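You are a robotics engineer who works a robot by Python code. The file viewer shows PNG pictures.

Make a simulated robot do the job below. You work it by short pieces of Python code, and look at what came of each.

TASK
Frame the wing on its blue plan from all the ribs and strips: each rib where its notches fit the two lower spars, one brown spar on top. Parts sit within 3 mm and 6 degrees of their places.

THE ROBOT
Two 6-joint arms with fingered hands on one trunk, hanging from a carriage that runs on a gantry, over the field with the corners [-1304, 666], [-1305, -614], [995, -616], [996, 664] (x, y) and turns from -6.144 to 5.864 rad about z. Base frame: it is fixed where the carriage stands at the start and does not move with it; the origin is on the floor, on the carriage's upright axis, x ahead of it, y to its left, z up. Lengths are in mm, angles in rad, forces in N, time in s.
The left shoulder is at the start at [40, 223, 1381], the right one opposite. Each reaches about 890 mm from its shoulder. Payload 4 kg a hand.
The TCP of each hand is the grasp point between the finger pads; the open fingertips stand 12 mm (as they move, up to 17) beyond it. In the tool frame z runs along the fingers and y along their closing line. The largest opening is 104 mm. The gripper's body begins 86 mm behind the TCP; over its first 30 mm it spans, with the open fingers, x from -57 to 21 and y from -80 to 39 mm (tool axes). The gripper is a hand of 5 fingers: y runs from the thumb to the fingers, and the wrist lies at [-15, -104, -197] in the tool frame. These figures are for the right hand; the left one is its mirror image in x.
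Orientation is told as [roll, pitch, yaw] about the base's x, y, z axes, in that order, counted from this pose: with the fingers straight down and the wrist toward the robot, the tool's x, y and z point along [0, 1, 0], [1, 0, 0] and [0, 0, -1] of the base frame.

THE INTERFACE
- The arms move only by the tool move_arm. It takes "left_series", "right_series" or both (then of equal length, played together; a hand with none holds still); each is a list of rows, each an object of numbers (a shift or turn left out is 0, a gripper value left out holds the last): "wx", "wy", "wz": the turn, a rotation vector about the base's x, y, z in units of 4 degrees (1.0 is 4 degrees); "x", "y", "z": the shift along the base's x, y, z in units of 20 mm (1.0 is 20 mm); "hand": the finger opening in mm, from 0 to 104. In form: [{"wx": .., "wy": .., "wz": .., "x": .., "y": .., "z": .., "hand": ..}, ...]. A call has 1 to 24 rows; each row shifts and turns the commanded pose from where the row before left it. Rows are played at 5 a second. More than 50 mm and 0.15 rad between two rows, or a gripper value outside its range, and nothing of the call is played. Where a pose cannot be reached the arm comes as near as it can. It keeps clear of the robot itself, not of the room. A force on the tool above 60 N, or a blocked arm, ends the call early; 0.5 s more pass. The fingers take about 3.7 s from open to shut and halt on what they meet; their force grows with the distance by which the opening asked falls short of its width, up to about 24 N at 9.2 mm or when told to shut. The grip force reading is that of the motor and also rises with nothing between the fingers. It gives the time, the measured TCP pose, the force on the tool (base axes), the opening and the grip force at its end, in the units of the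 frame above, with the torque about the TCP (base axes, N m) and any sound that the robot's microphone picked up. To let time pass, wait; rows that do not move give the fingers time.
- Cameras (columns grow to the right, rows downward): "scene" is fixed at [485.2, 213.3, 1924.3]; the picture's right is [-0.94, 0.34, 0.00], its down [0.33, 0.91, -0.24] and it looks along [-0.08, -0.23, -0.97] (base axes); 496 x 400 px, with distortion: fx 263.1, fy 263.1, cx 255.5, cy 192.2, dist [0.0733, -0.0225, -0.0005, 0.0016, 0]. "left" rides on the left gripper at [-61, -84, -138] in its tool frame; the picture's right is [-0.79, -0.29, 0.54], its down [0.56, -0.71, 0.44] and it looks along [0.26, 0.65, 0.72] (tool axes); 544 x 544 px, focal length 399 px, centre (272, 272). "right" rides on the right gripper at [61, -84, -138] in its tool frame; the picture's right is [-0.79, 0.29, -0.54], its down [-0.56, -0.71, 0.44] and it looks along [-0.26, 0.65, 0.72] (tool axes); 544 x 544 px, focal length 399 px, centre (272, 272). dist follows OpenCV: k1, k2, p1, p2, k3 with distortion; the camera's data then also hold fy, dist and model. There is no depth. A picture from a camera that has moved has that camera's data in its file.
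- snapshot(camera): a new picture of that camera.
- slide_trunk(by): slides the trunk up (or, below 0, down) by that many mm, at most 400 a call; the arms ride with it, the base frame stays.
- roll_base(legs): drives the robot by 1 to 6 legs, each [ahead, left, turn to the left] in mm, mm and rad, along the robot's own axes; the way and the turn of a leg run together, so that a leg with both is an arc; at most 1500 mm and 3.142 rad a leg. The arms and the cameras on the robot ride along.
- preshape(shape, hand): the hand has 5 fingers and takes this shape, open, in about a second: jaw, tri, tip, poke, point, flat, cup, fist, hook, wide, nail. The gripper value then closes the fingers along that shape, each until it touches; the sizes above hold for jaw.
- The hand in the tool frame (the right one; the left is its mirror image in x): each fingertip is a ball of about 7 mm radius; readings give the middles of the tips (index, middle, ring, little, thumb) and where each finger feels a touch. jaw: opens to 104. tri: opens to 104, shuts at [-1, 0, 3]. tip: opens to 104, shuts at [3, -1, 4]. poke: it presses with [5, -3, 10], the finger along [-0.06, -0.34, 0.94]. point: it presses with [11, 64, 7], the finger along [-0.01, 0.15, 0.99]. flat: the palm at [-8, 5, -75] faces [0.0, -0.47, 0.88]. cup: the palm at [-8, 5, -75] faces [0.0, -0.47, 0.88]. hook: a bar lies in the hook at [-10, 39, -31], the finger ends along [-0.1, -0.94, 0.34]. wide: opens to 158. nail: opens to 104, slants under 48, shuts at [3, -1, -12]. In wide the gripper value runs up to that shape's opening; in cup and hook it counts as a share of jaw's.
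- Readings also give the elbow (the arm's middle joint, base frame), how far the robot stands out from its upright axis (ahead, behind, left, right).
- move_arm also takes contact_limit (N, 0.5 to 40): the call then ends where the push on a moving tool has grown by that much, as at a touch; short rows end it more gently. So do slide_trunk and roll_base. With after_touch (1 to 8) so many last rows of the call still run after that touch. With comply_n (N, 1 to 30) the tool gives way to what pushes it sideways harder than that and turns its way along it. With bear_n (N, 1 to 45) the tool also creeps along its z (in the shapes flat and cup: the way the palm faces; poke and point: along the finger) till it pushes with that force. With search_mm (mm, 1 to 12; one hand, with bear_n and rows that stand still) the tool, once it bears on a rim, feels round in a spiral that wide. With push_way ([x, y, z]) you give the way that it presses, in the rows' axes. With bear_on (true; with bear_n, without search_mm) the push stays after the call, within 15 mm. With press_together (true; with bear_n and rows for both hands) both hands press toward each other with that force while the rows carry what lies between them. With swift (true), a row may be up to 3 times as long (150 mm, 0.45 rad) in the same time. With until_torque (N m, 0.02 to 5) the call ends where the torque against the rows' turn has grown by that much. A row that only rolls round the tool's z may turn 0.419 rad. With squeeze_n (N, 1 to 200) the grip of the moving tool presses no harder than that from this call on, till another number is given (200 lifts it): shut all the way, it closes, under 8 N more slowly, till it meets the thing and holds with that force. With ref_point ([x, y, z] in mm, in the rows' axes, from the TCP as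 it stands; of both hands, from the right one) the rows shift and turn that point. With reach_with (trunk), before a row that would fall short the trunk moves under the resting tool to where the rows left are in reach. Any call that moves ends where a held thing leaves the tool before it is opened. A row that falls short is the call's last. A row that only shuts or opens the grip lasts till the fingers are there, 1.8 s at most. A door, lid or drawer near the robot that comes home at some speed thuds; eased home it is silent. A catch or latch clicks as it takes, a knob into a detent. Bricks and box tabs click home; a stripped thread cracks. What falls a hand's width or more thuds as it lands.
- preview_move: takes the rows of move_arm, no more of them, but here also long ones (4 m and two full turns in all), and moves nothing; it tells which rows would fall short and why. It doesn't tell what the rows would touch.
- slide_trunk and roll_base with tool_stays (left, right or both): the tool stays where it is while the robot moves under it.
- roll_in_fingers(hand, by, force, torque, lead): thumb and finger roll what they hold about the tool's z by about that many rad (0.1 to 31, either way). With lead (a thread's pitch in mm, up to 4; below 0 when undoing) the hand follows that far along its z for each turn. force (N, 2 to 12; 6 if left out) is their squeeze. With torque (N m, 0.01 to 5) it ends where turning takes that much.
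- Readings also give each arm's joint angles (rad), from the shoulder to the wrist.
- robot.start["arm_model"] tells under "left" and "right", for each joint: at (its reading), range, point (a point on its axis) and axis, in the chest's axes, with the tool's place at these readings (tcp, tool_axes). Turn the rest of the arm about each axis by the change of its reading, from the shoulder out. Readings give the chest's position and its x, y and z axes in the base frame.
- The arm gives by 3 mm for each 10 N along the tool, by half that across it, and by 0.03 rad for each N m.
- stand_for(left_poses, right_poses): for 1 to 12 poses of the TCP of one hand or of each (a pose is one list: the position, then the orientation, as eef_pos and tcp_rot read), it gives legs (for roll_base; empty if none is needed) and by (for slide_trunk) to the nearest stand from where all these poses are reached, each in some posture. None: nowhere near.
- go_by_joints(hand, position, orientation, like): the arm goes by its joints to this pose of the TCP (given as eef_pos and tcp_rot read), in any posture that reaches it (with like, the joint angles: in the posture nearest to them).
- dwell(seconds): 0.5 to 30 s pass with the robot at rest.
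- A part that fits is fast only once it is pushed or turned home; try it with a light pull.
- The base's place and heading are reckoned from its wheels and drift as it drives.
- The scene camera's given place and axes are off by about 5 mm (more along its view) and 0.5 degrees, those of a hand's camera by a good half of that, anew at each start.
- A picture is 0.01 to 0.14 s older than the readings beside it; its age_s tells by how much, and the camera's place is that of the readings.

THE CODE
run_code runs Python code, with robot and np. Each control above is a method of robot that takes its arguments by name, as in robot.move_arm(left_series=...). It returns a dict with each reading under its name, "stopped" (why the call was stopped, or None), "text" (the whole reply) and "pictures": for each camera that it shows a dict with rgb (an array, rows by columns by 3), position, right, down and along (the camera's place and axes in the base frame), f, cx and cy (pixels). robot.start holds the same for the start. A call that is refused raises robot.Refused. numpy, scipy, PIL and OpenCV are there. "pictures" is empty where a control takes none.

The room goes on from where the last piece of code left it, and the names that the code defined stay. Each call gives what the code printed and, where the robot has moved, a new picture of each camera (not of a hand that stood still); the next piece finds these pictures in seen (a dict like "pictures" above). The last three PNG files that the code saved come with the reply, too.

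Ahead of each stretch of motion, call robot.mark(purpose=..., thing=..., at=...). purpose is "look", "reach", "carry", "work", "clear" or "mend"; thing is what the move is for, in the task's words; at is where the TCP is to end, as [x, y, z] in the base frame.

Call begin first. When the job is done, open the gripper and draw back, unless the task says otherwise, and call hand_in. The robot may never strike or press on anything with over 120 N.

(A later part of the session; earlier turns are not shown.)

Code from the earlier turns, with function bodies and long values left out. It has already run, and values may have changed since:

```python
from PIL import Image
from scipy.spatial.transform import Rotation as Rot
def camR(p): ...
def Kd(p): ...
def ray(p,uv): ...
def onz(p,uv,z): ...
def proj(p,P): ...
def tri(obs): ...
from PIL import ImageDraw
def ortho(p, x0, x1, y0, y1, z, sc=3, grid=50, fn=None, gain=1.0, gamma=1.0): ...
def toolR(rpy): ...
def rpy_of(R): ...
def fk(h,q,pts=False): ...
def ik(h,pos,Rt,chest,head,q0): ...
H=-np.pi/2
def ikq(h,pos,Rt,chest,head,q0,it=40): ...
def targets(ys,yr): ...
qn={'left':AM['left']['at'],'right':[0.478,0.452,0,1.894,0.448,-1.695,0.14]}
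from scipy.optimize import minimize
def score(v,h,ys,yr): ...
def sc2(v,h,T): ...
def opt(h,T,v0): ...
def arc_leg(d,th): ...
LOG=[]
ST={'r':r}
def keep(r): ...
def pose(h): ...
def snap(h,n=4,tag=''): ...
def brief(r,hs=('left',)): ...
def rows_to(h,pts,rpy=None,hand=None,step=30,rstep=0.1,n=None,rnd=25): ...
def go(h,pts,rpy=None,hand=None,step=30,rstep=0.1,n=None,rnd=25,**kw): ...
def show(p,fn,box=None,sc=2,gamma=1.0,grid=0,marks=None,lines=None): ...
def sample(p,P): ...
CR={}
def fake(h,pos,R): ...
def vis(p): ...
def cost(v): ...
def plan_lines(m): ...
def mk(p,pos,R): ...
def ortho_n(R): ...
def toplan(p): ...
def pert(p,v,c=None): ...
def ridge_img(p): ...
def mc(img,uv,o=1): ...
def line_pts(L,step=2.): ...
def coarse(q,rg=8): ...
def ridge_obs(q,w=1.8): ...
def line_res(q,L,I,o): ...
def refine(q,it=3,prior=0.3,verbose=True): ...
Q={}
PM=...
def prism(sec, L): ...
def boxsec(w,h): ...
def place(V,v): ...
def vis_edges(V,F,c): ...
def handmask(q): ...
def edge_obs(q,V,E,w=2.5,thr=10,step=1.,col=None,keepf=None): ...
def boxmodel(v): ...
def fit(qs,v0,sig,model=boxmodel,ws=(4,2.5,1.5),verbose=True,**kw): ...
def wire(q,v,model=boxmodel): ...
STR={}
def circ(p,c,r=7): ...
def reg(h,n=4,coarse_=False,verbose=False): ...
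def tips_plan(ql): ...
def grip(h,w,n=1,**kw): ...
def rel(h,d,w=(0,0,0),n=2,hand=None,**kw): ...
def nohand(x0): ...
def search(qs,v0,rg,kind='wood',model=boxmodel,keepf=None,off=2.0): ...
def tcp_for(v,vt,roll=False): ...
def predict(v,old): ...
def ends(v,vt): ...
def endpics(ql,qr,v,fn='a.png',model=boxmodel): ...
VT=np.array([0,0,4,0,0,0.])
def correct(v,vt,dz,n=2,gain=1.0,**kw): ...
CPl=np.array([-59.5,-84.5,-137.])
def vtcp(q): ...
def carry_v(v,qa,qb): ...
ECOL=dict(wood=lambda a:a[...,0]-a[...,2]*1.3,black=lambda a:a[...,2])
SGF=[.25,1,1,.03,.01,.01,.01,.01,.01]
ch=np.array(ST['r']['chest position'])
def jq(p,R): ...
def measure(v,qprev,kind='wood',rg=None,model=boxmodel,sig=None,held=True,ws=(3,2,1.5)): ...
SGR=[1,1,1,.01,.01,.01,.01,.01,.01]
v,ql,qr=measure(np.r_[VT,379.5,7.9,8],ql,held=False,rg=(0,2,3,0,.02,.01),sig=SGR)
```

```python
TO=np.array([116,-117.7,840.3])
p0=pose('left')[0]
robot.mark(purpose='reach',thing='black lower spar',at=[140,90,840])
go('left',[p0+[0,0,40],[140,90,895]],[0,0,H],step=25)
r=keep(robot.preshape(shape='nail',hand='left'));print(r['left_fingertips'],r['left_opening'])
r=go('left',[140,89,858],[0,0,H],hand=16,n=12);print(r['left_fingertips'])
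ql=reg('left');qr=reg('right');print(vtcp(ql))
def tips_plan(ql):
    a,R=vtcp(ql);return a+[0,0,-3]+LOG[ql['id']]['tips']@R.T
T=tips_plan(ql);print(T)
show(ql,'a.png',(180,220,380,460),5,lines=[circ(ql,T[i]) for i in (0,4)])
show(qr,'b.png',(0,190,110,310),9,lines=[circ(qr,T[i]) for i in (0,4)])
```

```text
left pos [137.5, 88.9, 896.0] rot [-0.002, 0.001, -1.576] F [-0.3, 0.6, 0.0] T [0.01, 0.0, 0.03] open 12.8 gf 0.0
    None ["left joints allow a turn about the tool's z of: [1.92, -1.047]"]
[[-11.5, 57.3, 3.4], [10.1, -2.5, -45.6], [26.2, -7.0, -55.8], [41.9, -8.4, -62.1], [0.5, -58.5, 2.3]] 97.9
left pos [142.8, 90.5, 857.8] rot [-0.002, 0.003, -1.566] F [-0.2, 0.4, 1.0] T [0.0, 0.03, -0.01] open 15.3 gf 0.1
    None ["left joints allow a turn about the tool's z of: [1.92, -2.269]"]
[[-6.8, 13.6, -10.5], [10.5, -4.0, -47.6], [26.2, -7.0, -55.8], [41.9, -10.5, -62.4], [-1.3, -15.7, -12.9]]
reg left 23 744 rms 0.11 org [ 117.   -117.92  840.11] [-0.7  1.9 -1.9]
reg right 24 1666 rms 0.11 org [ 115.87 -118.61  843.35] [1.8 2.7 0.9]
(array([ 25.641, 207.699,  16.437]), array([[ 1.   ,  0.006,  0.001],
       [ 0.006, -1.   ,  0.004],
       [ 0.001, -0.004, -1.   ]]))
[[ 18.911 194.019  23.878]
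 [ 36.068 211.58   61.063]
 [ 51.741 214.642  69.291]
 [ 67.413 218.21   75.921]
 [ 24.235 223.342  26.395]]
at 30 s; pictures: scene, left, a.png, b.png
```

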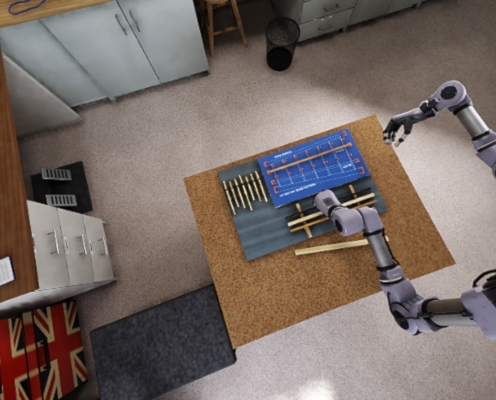

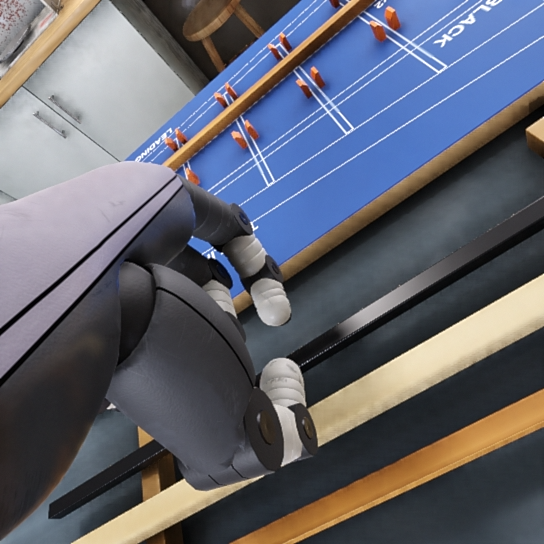

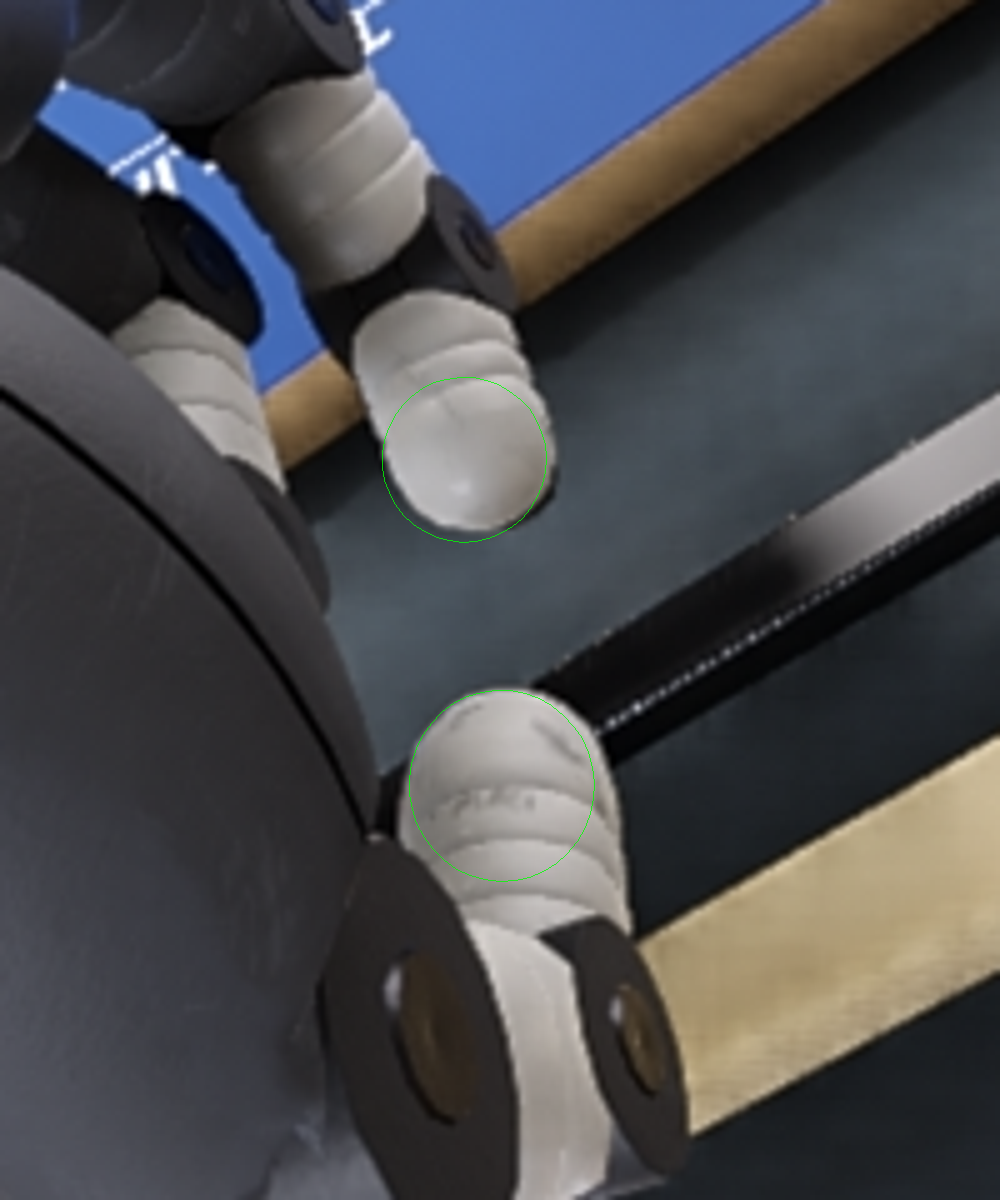

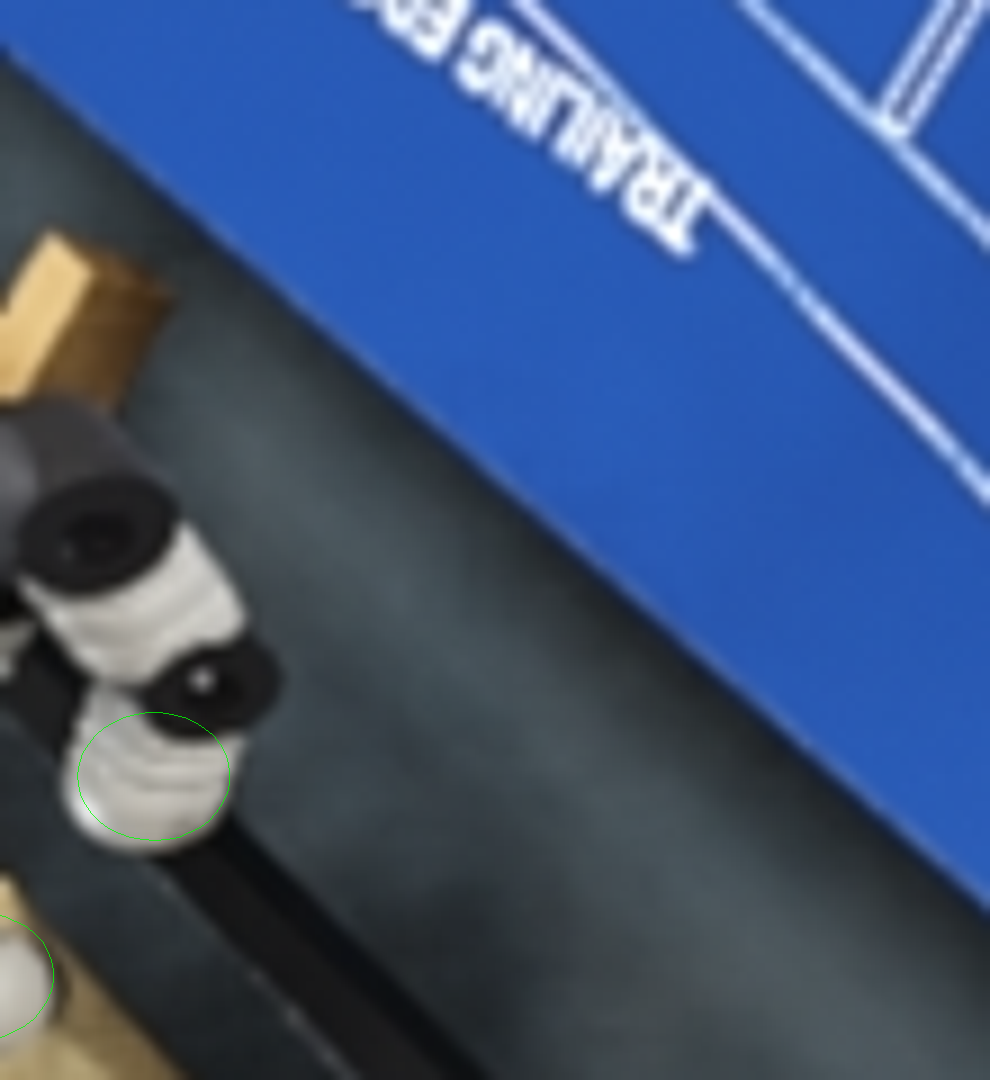

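```python
def orthoX(p,x,y0,y1,z0,z1,sc=6,grid=10,gamma=1.0,polys=()):
    ys=np.arange(y0,y1,1/sc)+0.5/sc; zs=np.arange(z1,z0,-1/sc)-0.5/sc
    Y,Z=np.meshgrid(ys,zs);o=sample(p,np.stack([Y*0+x,Y,Z],-1))
    im=Image.fromarray((255*np.clip(o/255,0,1)**gamma).astype(np.uint8)); d=ImageDraw.Draw(im,'RGBA')
    for y in np.arange(np.ceil(y0/grid)*grid,y1,grid):
        d.line([((y-y0)*sc,0),((y-y0)*sc,im.size[1])],fill=(0,255,0,50)); d.text(((y-y0)*sc+2,2),'%g'%y,fill=(255,255,0))
    for z in np.arange(np.ceil(z0/grid)*grid,z1,grid):
        d.line([(0,(z1-z)*sc),(im.size[0],(z1-z)*sc)],fill=(0,255,0,50)); d.text((2,(z1-z)*sc+2),'%g'%z,fill=(255,255,0))
    for P in polys: d.line([((y-y0)*sc,(z1-z)*sc) for y,z in list(P)+[P[0]]],fill=(255,0,255,200))
    return im
show(LOG[4],'a.png',(20,380,200,520),7)
ims=[orthoX(Q[i],236,-60,130,-25,30,sc=7,gamma=.8) for i in (0,5,4)]
Image.fromarray(np.vstack([np.array(i) for i in ims])).save('b.png')
show(LOG[5],'c.png',(0,464,80,544),8)
```

```text
at 30 s; pictures: a.png, b.png, c.png
```

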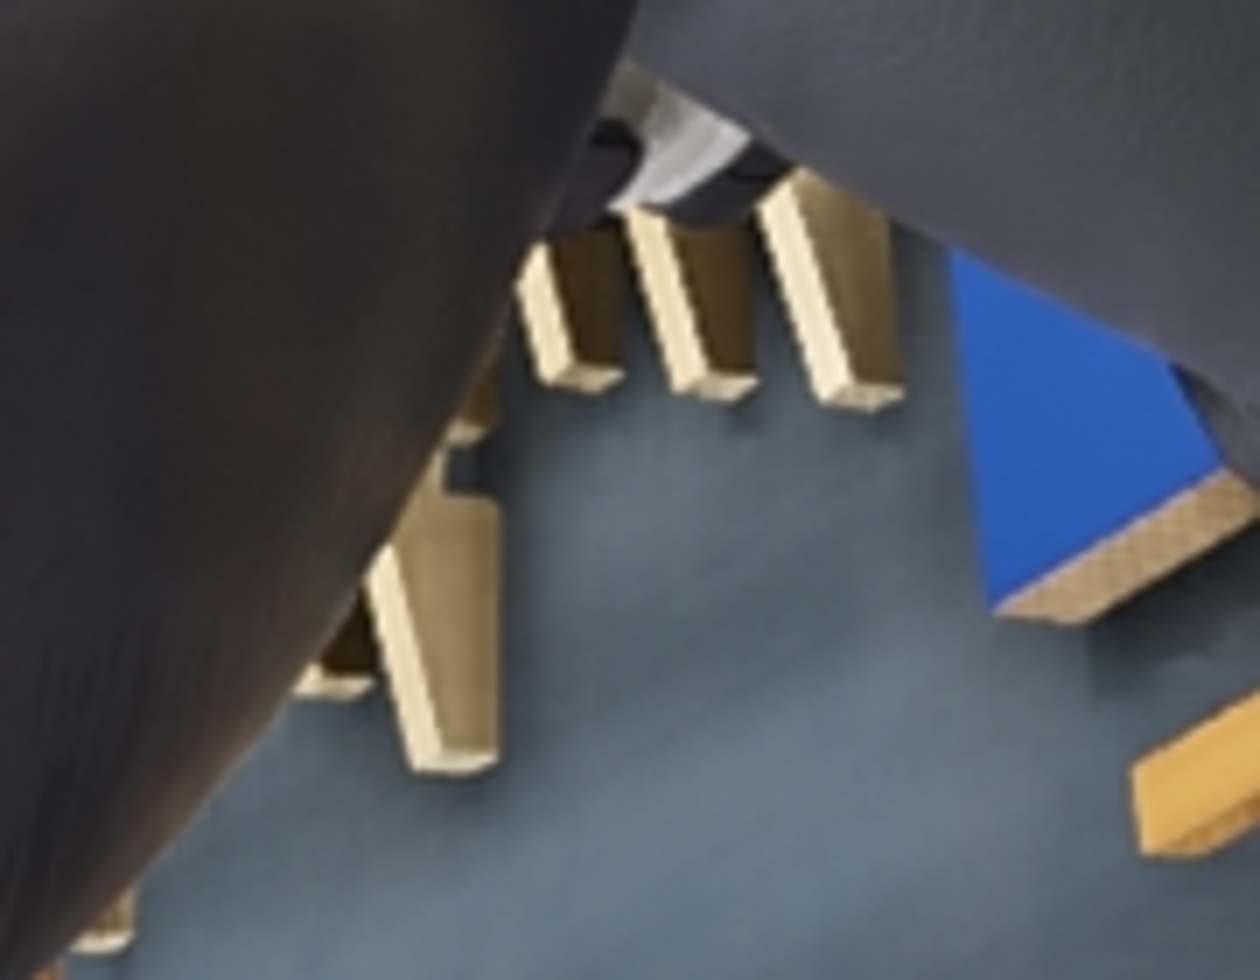

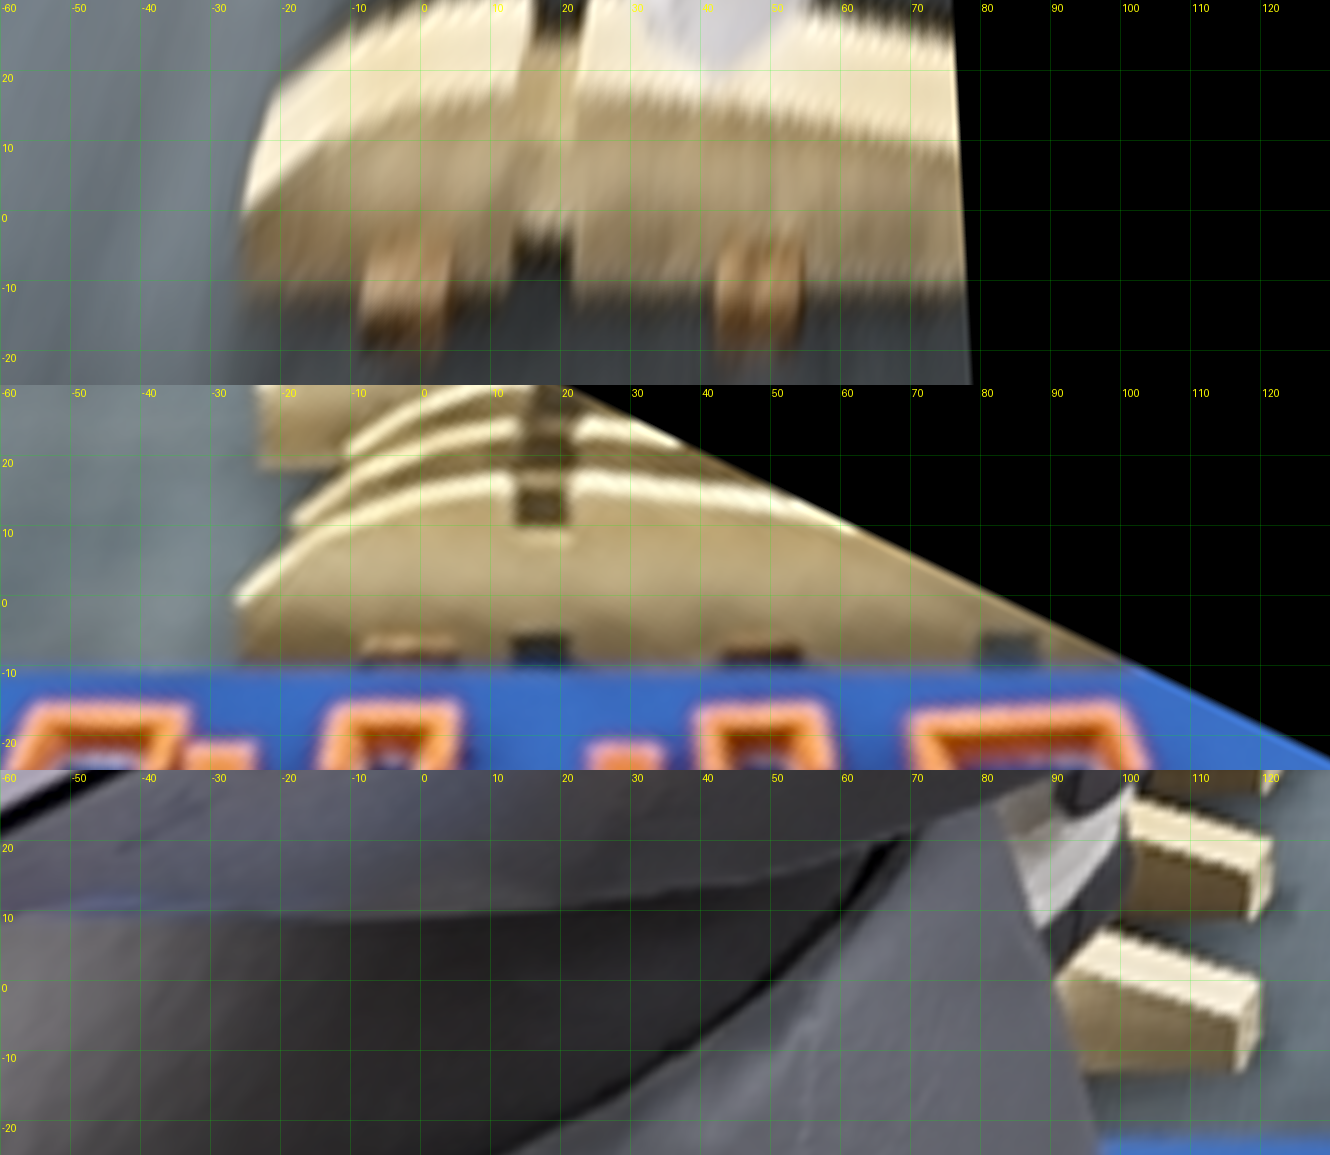

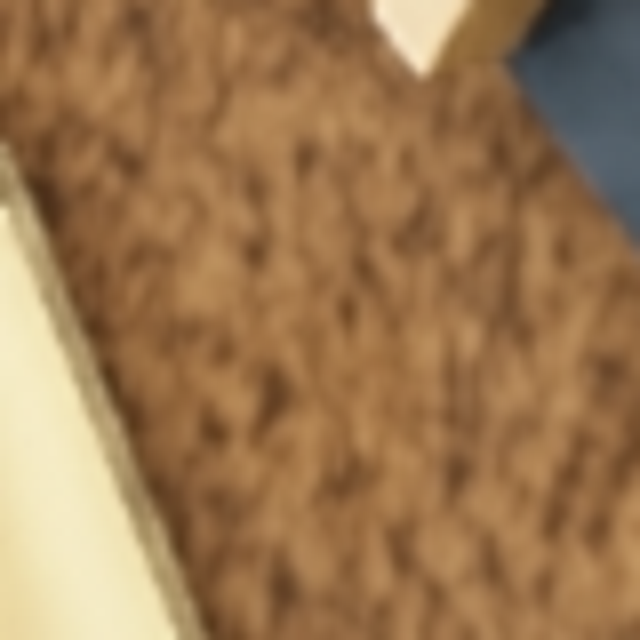

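```python
# keep my own record of the commanded pose (base frame), so that errors of reading do not add up
CMD={'left':[np.array([141.9,90.2,857.1]),toolR([-0.001,0.002,-1.567])]}
def play(h,rows,**kw):
    r=keep(robot.move_arm(**{h+'_series':rows},**kw));brief(r,(h,))
    if r['stopped']: CMD[h]=list(pose(h))
    else:
        for w in rows:
            CMD[h][0]=CMD[h][0]+20*np.array([w.get(k,0) for k in 'xyz']);CMD[h][1]=Rot.from_rotvec(np.radians(4)*np.array([w.get('w'+k,0) for k in 'xyz'])).as_matrix()@CMD[h][1]
    return r
_pose=pose
def rows_c(h,*a,**k):
    global pose
    pose=lambda h:(CMD[h][0].copy(),CMD[h][1].copy())
    try: return rows_to(h,*a,**k)
    finally: pose=_pose
def go(h,pts,rpy=None,hand=None,step=30,rstep=0.1,n=None,rnd=25,**kw): return play(h,rows_c(h,pts,rpy,hand,step,rstep,n,rnd),**kw)
def relrows(d,w=(0,0,0),n=2,hand=None):
    row=dict(x=d[0]/20/n,y=d[1]/20/n,z=d[2]/20/n,wx=w[0]/np.radians(4)/n,wy=w[1]/np.radians(4)/n,wz=w[2]/np.radians(4)/n)
    if hand is not None: row['hand']=hand
    return [{k:float(v) for k,v in row.items()} for i in range(n)]
def rel(h,d,w=(0,0,0),n=2,hand=None,**kw): return play(h,relrows(d,w,n,hand),**kw)
print([onz(Q[5],u,-10) for u in [(0,490),(22,544)]])
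for z in (820,850,880): print(ikq('left',(138,270,z),toolR([0,0,H-.187]),ch,-1.506,qn['left'])[:2])
robot.mark(purpose='reach',thing='trailing edge strip',at=[139,269,825])
r=go('left',[[141,110,872],[139,250,872],[139,269,852]],[0,0,H-.187],hand=32,step=22);print(r['left_fingertips'])
pl=snap('left');show(pl,'a.png',sc=2.4)
```

```text
[array([-71.135, 379.253, -10.   ]), array([-127.289,  389.562,  -10.   ])]
(array([-0.827,  0.339,  0.   ,  2.124,  0.306, -0.632, -0.11 ]), np.float64(0.3211593305283054))
(array([-0.875,  0.395,  0.   ,  2.219,  0.267, -0.668, -0.014]), np.float64(0.2772991068089344))
(array([-0.925,  0.469,  0.   ,  2.309,  0.221, -0.695,  0.1  ]), np.float64(0.20390052275574042))
left pos [138.3, 269.1, 853.2] rot [0.004, -0.005, -1.754] F [-0.6, -0.4, -0.9] T [0.03, 0.01, 0.03] open 31.1 gf 0.1
    None ["left joints allow a turn about the tool's z of: [2.094, -1.047]"]
[[-8.3, 22.1, -11.8], [10.5, -4.0, -47.6], [26.2, -7.0, -55.8], [41.9, -10.5, -62.4], [-0.1, -24.6, -12.6]]
at 33 s; pictures: scene, left, a.png
```

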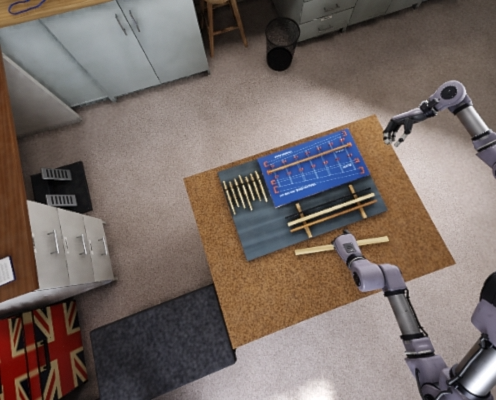

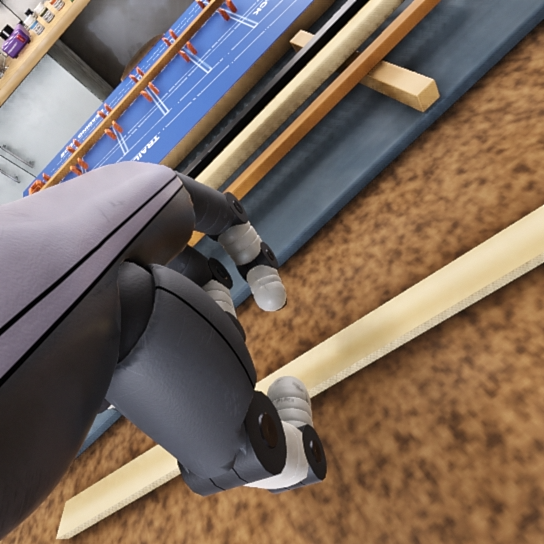

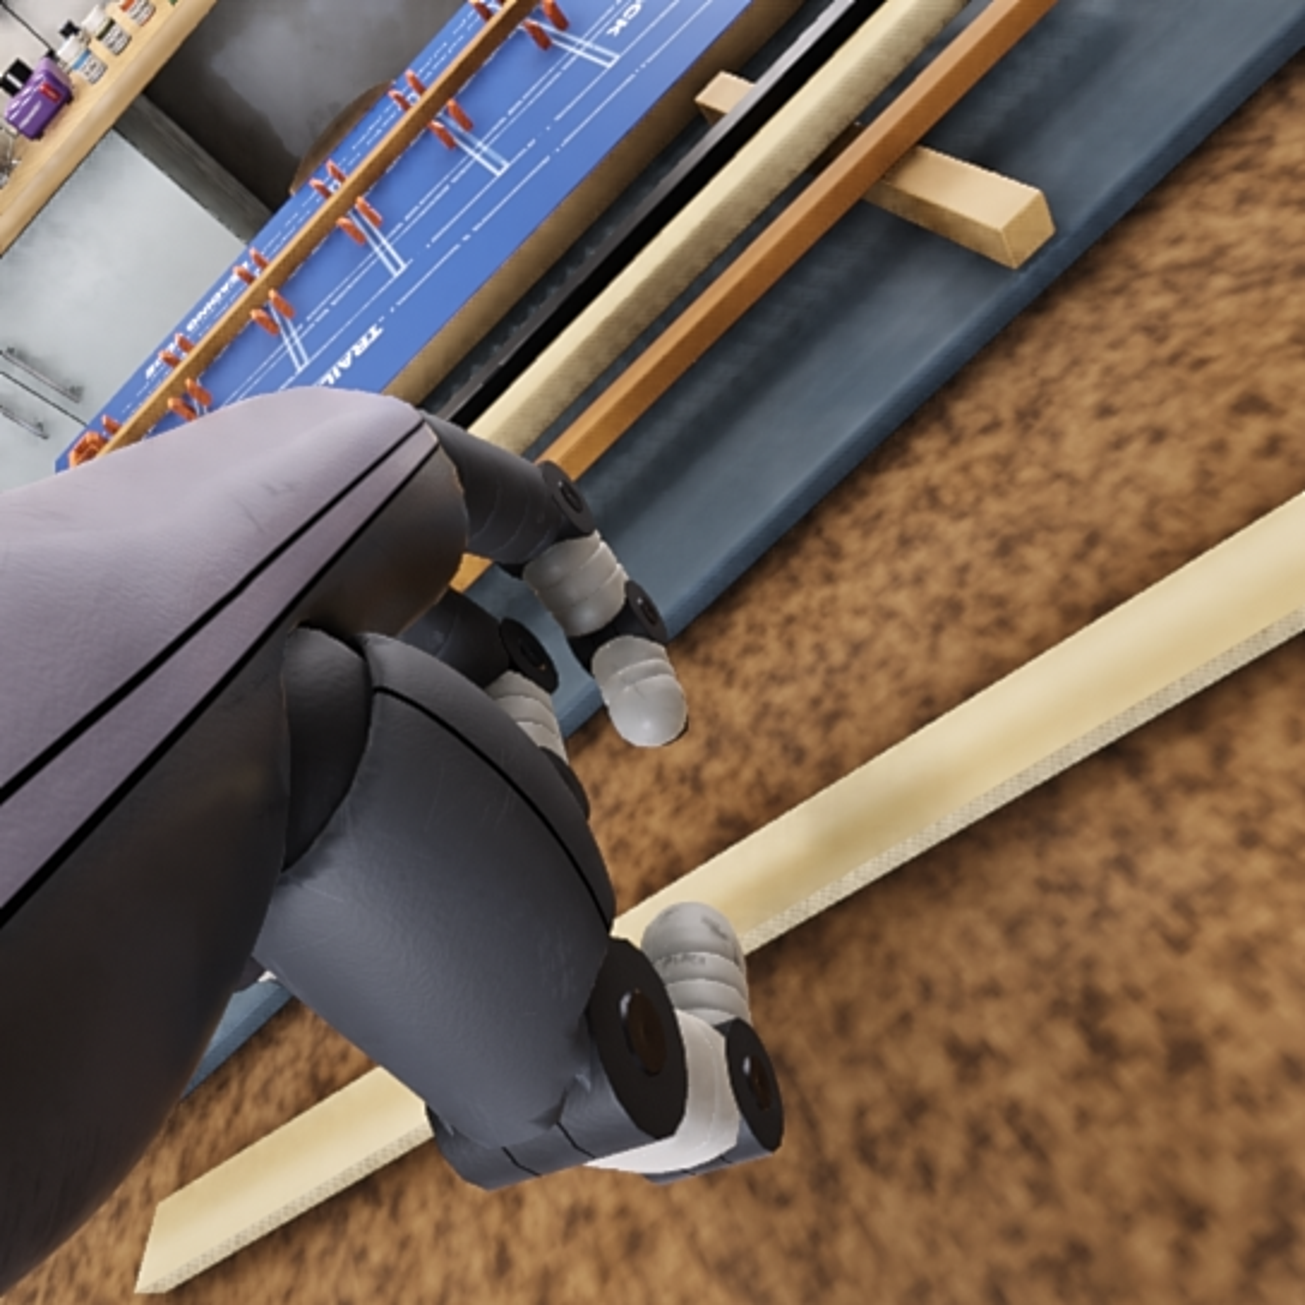

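```python
def cam_from_tcp(p,pos,rpy):
    R=toolR(np.array(rpy)+[.0035,.002,0]);a=np.array(pos)-TO
    return mk(p,a+R@CPl,ortho_n(CR['left'])@R.T)
qT=cam_from_tcp(pl,[138.6,269,852.6],ST['r']['left_tcp_rot']);print(qT['position'])
def orthoF(p,c,ang,x0,x1,y0,y1,sc,gamma=1):
    dR=Rot.from_euler('z',ang).as_matrix();q=mk(p,dR.T@(p['position']-c),camR(p)@dR);print('cam in frame',q['position'])
    return ortho(q,x0,x1,y0,y1,0,sc=sc,grid=10,gamma=gamma)
c=np.array([22,387,-12.])
ims=[orthoF(qT,c,-.187,-130,-10,-25,25,10,2),orthoF(Q[24],c,-.187,-170,-50,-35,15,10,2),orthoF(qT,c,-.187,90,210,-25,25,10,2)]
Image.fromarray(np.vstack([np.array(i) for i in ims])).save('b.png')
show(qT,'a.png',sc=2.4,lines=sum([wire(qT,STR[k]) for k in ('le','b2')],[])+list(plan_lines(PM)))
```

```text
[-21.444 481.215 148.596]
cam in frame [-60.202  84.496 160.596]
cam in frame [-297.152 -402.345  285.854]
cam in frame [-60.202  84.496 160.596]
at 33 s; pictures: b.png, a.png
```

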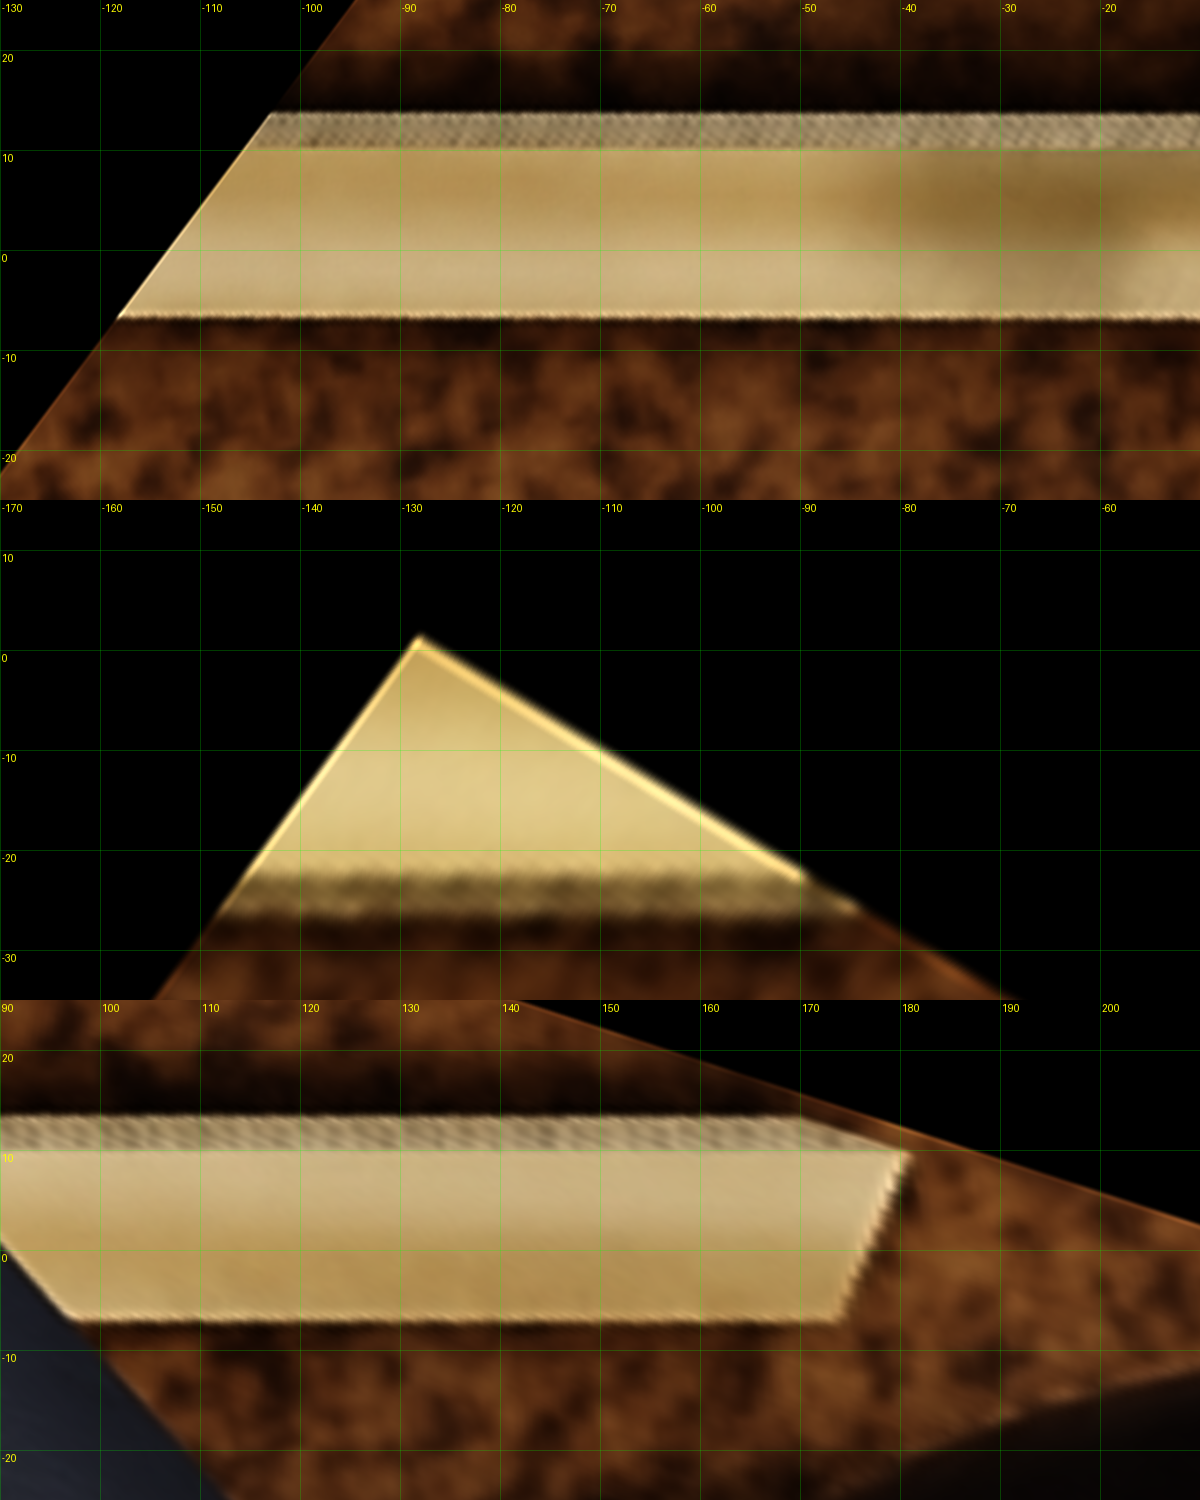

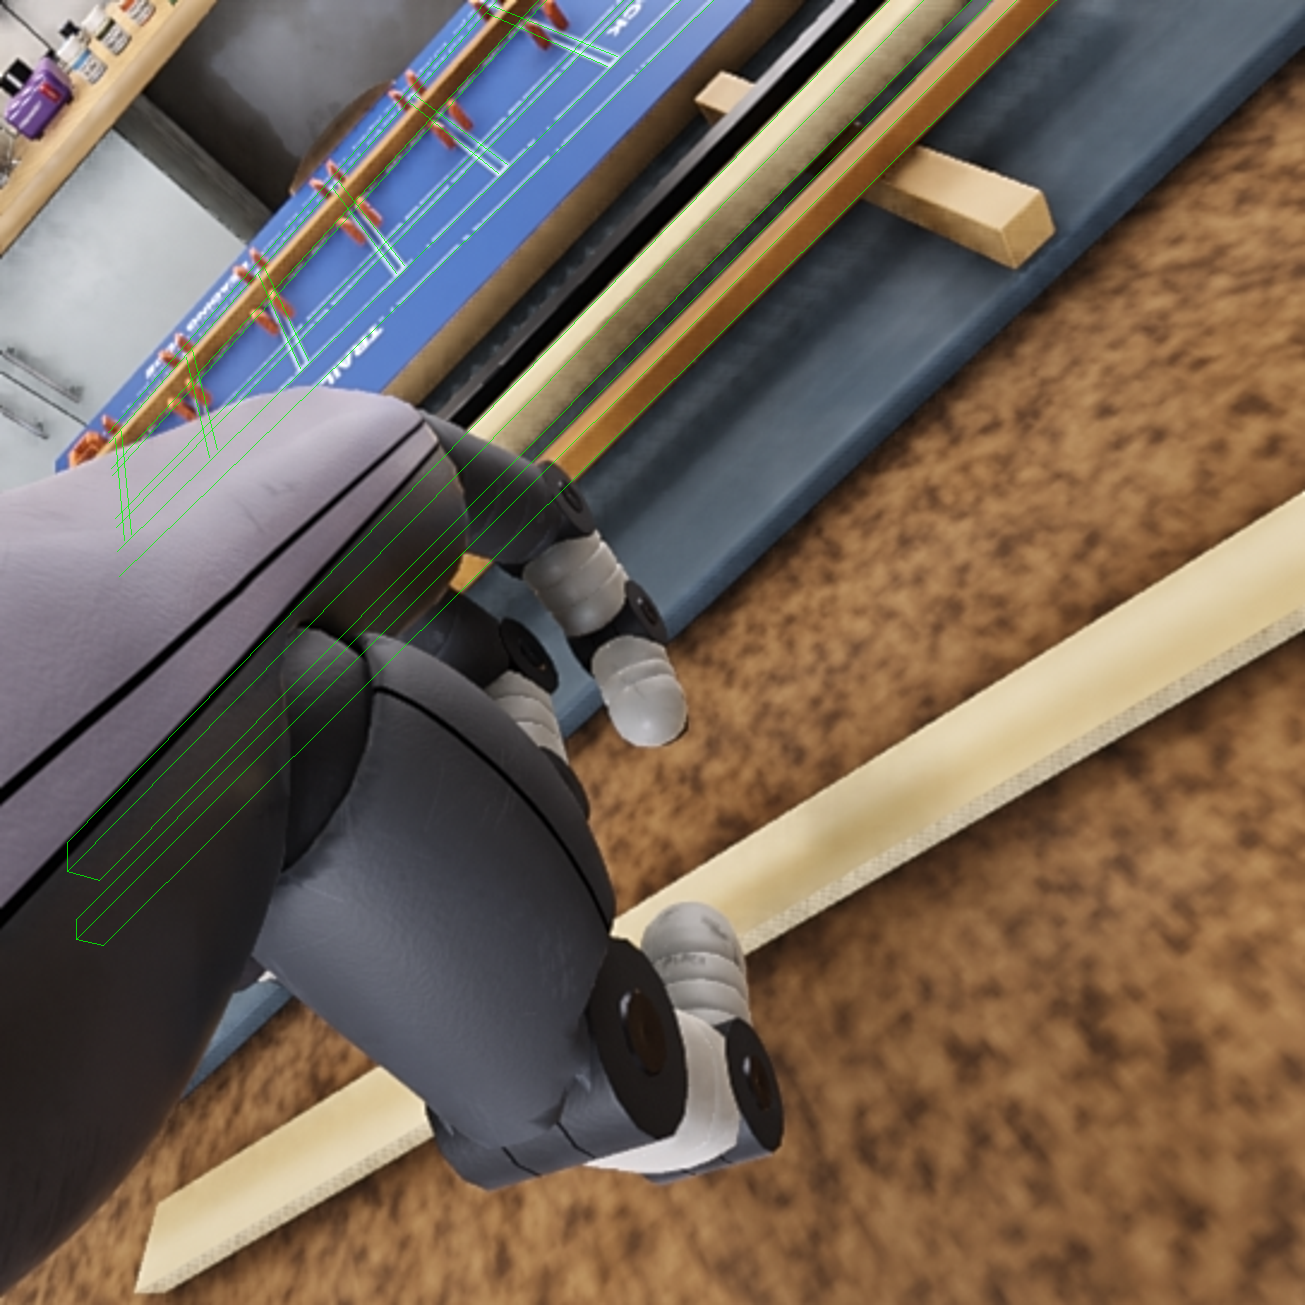

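```python
def track(path,chest,head,q0,h='left',pr=True):
    q=np.array(q0,float);out=[]
    for pos,yaw in path:
        q,m,P=ikq(h,pos,toolR([0,0,yaw]),np.array(chest,float),head,q);out.append(m)
        if pr: print('   ',np.round(pos),round(yaw,2),q.round(2),round(m,2))
    return q,out
q0=ST['r']['left_joint angles'];print(q0)
for sg in (1,-1):
    print('a',sg);track([(np.array([134,269,880])*(1-t)+t*np.array([116,-14,880]),-1.758+t*(sg*np.pi+.076)) for t in np.linspace(0,1,9)]+[((116,-14,840),-1.682+sg*np.pi)],ch,-1.506,q0)
    print('b',sg);track([((134,269,860),-1.758+t*sg*np.pi) for t in np.linspace(0,1,9)]+[((134,269,818),-1.758+sg*np.pi)],ch,-1.506,q0)
```

```text
[-0.876, 0.398, 0.0, 2.225, 0.257, -0.668, -0.002]
a 1
    [134. 269. 880.] -1.76 [-0.91  0.44  0.    2.31  0.23 -0.71  0.07] 0.2
    [132. 234. 880.] -1.36 [-0.74  0.12  0.    2.28 -0.09 -0.9   0.29] 0.24
    [130. 198. 880.] -0.95 [-0.57 -0.12  0.    2.17 -0.43 -1.04  0.57] 0.27
    [127. 163. 880.] -0.55 [-0.38 -0.25  0.    2.01 -0.73 -1.21  0.93] 0.16
    [125. 128. 880.] -0.15 [-0.17 -0.28  0.    1.82 -0.89 -1.45  1.31] 0.12
    [123.  92. 880.] 0.25 [ 0.05 -0.25  0.    1.59 -0.89 -1.73  1.68] 0.15
    [120.  57. 880.] 0.66 [ 0.27 -0.2   0.    1.33 -0.74 -1.96  2.09] 0.04
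    [118.  21. 880.] 1.06 [ 0.49 -0.14  0.    1.05 -0.47 -2.1   2.55] -0.09
    [116. -14. 880.] 1.46 [ 0.72 -0.08  0.    0.72 -0.14 -2.08  3.01] -0.08
    [116 -14 840] 1.46 [ 0.81 -0.07  0.    0.41 -0.12 -1.87  3.04] -0.04
b 1
    [134 269 860] -1.76 [-0.88  0.39  0.    2.25  0.25 -0.69 -0.  ] 0.26
    [134 269 860] -1.37 [-0.85  0.14  0.    2.23 -0.11 -0.75  0.33] 0.28
    [134 269 860] -0.97 [-0.8  -0.06  0.    2.18 -0.44 -0.84  0.68] 0.33
    [134 269 860] -0.58 [-0.72 -0.2   0.    2.12 -0.71 -1.    1.03] 0.2
    [134 269 860] -0.19 [-0.61 -0.28  0.    2.06 -0.86 -1.23  1.35] 0.12
    [134 269 860] 0.21 [-0.49 -0.29  0.    1.99 -0.9  -1.52  1.64] 0.11
    [134 269 860] 0.6 [-0.36 -0.24  0.    1.92 -0.82 -1.82  1.95] 0.16
    [134 269 860] 0.99 [-0.26 -0.16  0.    1.88 -0.62 -2.09  2.31] -0.09
    [134 269 860] 1.38 [-0.2  -0.06  0.    1.88 -0.27 -2.3   2.78] -0.29
    [134 269 818] 1.38 [-0.2  -0.05  0.    1.75 -0.24 -2.18  2.82] -0.17
a -1
    [134. 269. 880.] -1.76 [-0.91  0.44  0.    2.31  0.23 -0.71  0.07] 0.2
    [132. 234. 880.] -2.14 [-0.77  0.64  0.    2.28  0.64 -0.79 -0.32] 0.23
    [130. 198. 880.] -2.52 [-0.54  0.69  0.    2.19  1.01 -1.03 -0.76] 0.32
    [127. 163. 880.] -2.91 [-0.26  0.59  0.    2.04  1.16 -1.43 -1.15] 0.48
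    [125. 128. 880.] -3.29 [-0.    0.42  0.    1.84  1.1  -1.83 -1.5 ] 0.18
    [123.  92. 880.] -3.67 [ 0.23  0.25  0.    1.6   0.88 -2.12 -1.9 ] -0.12
    [120.  57. 880.] -4.06 [ 0.42  0.11  0.    1.32  0.53 -2.26 -2.39] -0.25
    [118.  21. 880.] -4.44 [ 0.58 -0.    0.    1.01  0.16 -2.22 -2.88] -0.22
    [116. -14. 880.] -4.82 [ 0.72 -0.08  0.    0.72 -0.14 -2.08 -3.27] -0.28
    [116 -14 840] -4.82 [ 0.81 -0.07  0.    0.41 -0.12 -1.87 -3.25] -0.25
b -1
    [134 269 860] -1.76 [-0.88  0.39  0.    2.25  0.25 -0.69 -0.  ] 0.26
    [134 269 860] -2.15 [-0.88  0.64  0.    2.25  0.64 -0.68 -0.38] 0.26
    [134 269 860] -2.54 [-0.8   0.81  0.    2.23  1.02 -0.78 -0.81] 0.29
    [134 269 860] -2.94 [-0.66  0.82  0.    2.17  1.25 -1.07 -1.21] 0.34
    [134 269 860] -3.33 [-0.49  0.7   0.    2.12  1.26 -1.47 -1.53] 0.4
    [134 269 860] -3.72 [-0.34  0.53  0.    2.07  1.12 -1.88 -1.84] 0.12
    [134 269 860] -4.11 [-0.24  0.31  0.    2.02  0.8  -2.23 -2.26] -0.22
    [134 269 860] -4.51 [-0.19  0.09  0.    1.95  0.25 -2.39 -2.89] -0.38
    [134 269 860] -4.9 [-0.2  -0.06  0.    1.88 -0.27 -2.3  -3.5 ] -0.5
    [134 269 818] -4.9 [-0.2  -0.05  0.    1.75 -0.24 -2.18 -3.46] -0.46
at 33 s; pictures: none, as the robot has not moved
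```

```python
pR,RR=pose('right')
def rmar(chest,head,pR=pR,RR=RR):
    q,m,P=ikq('right',pR,RR,chest,head,[0.5,-0.22,0,1.3,0.55,-1.76,0.3]);return min(m,q[6]-0.14,q[4]-0.28),q
PATH=[(np.array([134,269,880])*(1-t)+t*np.array([116,-14,875]),-1.758+t*(np.pi+.076)) for t in np.linspace(0,1,9)]+[((116,-14,840),-1.682+np.pi)]
OTH=[((140,90,850),H),((140,150,890),H),((138,-165,852),H+.05),((138,-55,850),H-.12)]
def sc3(v,pr=False):
    c=np.array([v[0]*100,v[1]*100,1382]);hd=v[2]/4
    m=track(PATH,c,hd,q0,pr=pr)[1][4:]+track(OTH,c,hd,qn['left'],pr=pr)[1]+[rmar(c,hd)[0]]
    if pr: print(rmar(c,hd))
    return -min(m)
v0=np.array([-2,3.8,-1.2*4]);o=minimize(sc3,v0,method='Nelder-Mead',options=dict(maxfev=200,initial_simplex=np.vstack([v0,v0+0.4*np.eye(3)])));print(o.x*[100,100,.25],-o.fun);sc3(o.x,True)
```

```text
[-334.446  319.328   -1.083] 0.03393756480044494
    [134. 269. 880.] -1.76 [-0.92  1.15  0.    2.12  0.85 -0.35 -0.18] 0.23
    [132. 234. 879.] -1.36 [-0.72  0.74  0.    2.15  0.44 -0.68  0.18] 0.36
    [130. 198. 879.] -0.95 [-0.53  0.36  0.    2.14  0.08 -0.97  0.39] 0.37
    [127. 163. 878.] -0.55 [-0.36  0.06  0.    2.04 -0.3  -1.14  0.62] 0.45
    [125. 128. 878.] -0.15 [-0.19 -0.13  0.    1.87 -0.64 -1.28  0.95] 0.27
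    [123.  92. 877.] 0.25 [-0.   -0.21  0.    1.65 -0.84 -1.48  1.33] 0.19
    [120.  57. 876.] 0.66 [ 0.2  -0.23  0.    1.38 -0.86 -1.71  1.73] 0.17
    [118.  21. 876.] 1.06 [ 0.43 -0.22  0.    1.07 -0.72 -1.91  2.17] 0.1
    [116. -14. 875.] 1.46 [ 0.68 -0.19  0.    0.7  -0.44 -1.97  2.65] 0.03
    [116 -14 840] 1.46 [ 0.74 -0.18  0.    0.49 -0.4  -1.83  2.72] 0.03
    [140  90 850] -1.57 [-0.15  0.32  0.    1.85  0.59 -1.1  -0.45] 0.66
    [140 150 890] -1.57 [-0.36  0.57  0.    2.08  0.69 -1.02 -0.26] 0.44
    [ 138 -165  852] -1.52 [ 0.58 -0.06  0.    0.95  0.24 -0.94 -0.5 ] 0.34
    [138 -55 850] -1.69 [ 0.28  0.08  0.    1.43  0.46 -1.18 -0.67] 0.48
(np.float64(0.03396308996962525), array([-0.014, -0.365,  0.   ,  1.992,  0.342, -1.738,  0.577]))
at 33 s; pictures: none, as the robot has not moved
```

```python
for c,hd_ in [((-230,420,1382),-1.35),((-250,400,1382),-1.3),((-260,380,1382),-1.28),((-250,360,1440),-1.3),((-260,350,1440),-1.28),((-240,380,1420),-1.32)]:
    print(c,hd_,rmar(np.array(c,float),hd_))
    track([((116,-14,z),1.46) for z in (868,850,838)],c,hd_,[0.7,-0.1,0,0.7,-0.3,-1.9,2.8])
    print('   ',np.round(track(OTH,c,hd_,qn['left'],pr=False)[1],2))
```

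```text
(-230, 420, 1382) -1.35 (np.float64(0.19693539416825373), array([ 0.291, -0.185,  0.   ,  1.647,  0.571, -1.808,  0.483]))
    [116 -14 868] 1.46 [ 0.73 -0.15  0.    0.63 -0.25 -2.    2.92] 0.01
    [116 -14 850] 1.46 [ 0.77 -0.14  0.    0.5  -0.23 -1.91  2.94] 0.05
    [116 -14 838] 1.46 [ 0.81 -0.14  0.    0.38 -0.22 -1.83  2.96] -0.08
    [0.56 0.33 0.36 0.45]
(-250, 400, 1382) -1.3 (np.float64(0.19105089232709613), array([ 0.221, -0.207,  0.   ,  1.74 ,  0.541, -1.805,  0.516]))
    [116 -14 868] 1.46 [ 0.71 -0.16  0.    0.67 -0.29 -2.    2.86] 0.0
    [116 -14 850] 1.46 [ 0.74 -0.15  0.    0.55 -0.27 -1.92  2.89] 0.08
    [116 -14 838] 1.46 [ 0.77 -0.15  0.    0.45 -0.26 -1.86  2.91] -0.0
    [0.58 0.33 0.35 0.46]
(-260, 380, 1382) -1.28 (np.float64(0.15563704759856395), array([ 0.165, -0.243,  0.   ,  1.807,  0.501, -1.813,  0.519]))
    [116 -14 868] 1.46 [ 0.64 -0.16  0.    0.78 -0.32 -2.04  2.82] -0.04
    [116 -14 850] 1.46 [ 0.66 -0.15  0.    0.68 -0.3  -1.97  2.84] 0.03
    [116 -14 838] 1.46 [ 0.68 -0.15  0.    0.61 -0.29 -1.92  2.86] 0.09
    [0.55 0.32 0.36 0.48]
(-250, 360, 1440) -1.3 (np.float64(0.16621646748379762), array([ 0.093, -0.235,  0.   ,  1.707,  0.499, -1.684,  0.409]))
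    [116 -14 868] 1.46 [ 0.59 -0.14  0.    0.68 -0.29 -1.9   2.87] 0.1
    [116 -14 850] 1.46 [ 0.63 -0.13  0.    0.54 -0.28 -1.81  2.9 ] 0.09
    [116 -14 838] 1.46 [ 0.68 -0.13  0.    0.41 -0.26 -1.73  2.92] -0.04
    [0.61 0.45 0.37 0.48]
(-260, 350, 1440) -1.28 (np.float64(0.14535777209488976), array([ 0.063, -0.256,  0.   ,  1.738,  0.476, -1.678,  0.415]))
    [116 -14 868] 1.46 [ 0.58 -0.14  0.    0.7  -0.3  -1.9   2.85] 0.1
    [116 -14 850] 1.46 [ 0.62 -0.13  0.    0.57 -0.29 -1.82  2.87] 0.12
    [116 -14 838] 1.46 [ 0.66 -0.13  0.    0.46 -0.28 -1.74  2.89] 0.0
    [0.63 0.46 0.38 0.49]
(-240, 380, 1420) -1.32 (np.float64(0.18806031935575968), array([ 0.156, -0.213,  0.   ,  1.699,  0.528, -1.736,  0.435]))
    [116 -14 868] 1.46 [ 0.62 -0.15  0.    0.69 -0.28 -1.95  2.89] 0.06
    [116 -14 850] 1.46 [ 0.66 -0.14  0.    0.57 -0.27 -1.86  2.91] 0.09
    [116 -14 838] 1.46 [ 0.7  -0.14  0.    0.45 -0.25 -1.79  2.93] 0.0
    [0.59 0.4  0.36 0.47]
at 33 s; pictures: none, as the robot has not moved
```

```python
r=go('left',[137.5,266.9,821.5],[0,0,H-.188],step=10,contact_limit=3)
r=play('left',[dict(hand=32.)]*2,bear_n=3);print(r['left_fingertips'])
```

```text
left pos [137.3, 266.5, 821.0] rot [0.002, -0.005, -1.753] F [-0.6, 0.5, 1.0] T [0.03, 0.02, 0.02] open 31.1 gf 0.1
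    None ["left joints allow a turn about the tool's z of: [2.094, -1.222]"]
left pos [135.9, 266.8, 819.5] rot [0.002, -0.003, -1.753] F [-0.6, 0.2, -1.2] T [0.0, -0.02, 0.01] open 31.1 gf 0.0
    None ['left_mean force: [0.4, -0.18, -0.13]', 'right_mean force: [0.46, -0.28, -0.05]', "left joints allow a turn about the tool's z of: [2.094, -1.222]"]
[[-8.3, 22.1, -11.8], [10.5, -4.0, -47.6], [26.2, -7.0, -55.8], [41.9, -10.5, -62.4], [-0.1, -24.6, -12.6]]
at 35 s; pictures: scene, left
```

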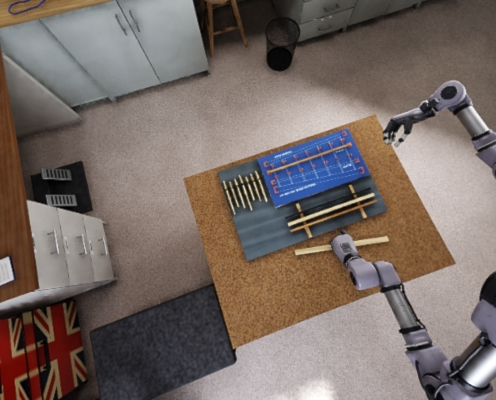

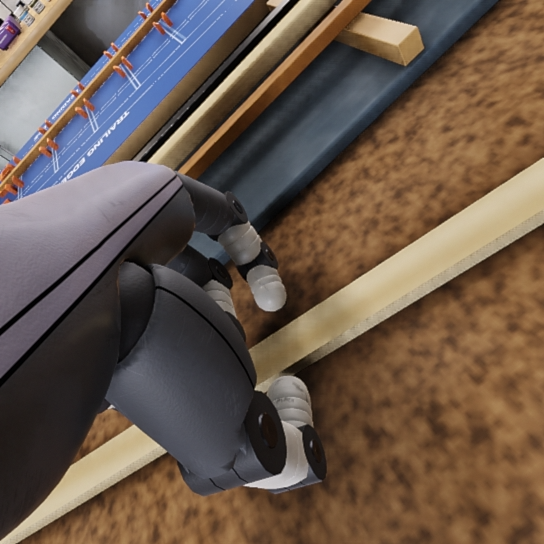

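```python
r=play('left',[dict(hand=32.)]*6,bear_n=3);print(r['left_fingertips'])
```

```text
left pos [137.1, 265.5, 814.7] rot [0.002, -0.005, -1.754] F [-0.2, 0.3, 2.7] T [0.03, 0.03, -0.01] open 31.7 gf 0.0
    None ['left_mean force: [0.14, -0.02, 0.57]', 'left_touch: [[-10.7, 17.5, -5.8], -, -, -, [-5.0, -19.0, -4.2]]', 'right_mean force: [0.27, -0.2, -0.08]', "left joints allow a turn about the tool's z of: [2.094, -1.222]"]
[[-8.3, 22.1, -11.8], [10.5, -4.0, -47.6], [26.2, -7.0, -55.8], [41.9, -10.5, -62.4], [-0.1, -24.6, -12.6]]
at 36 s; pictures: scene, left
```

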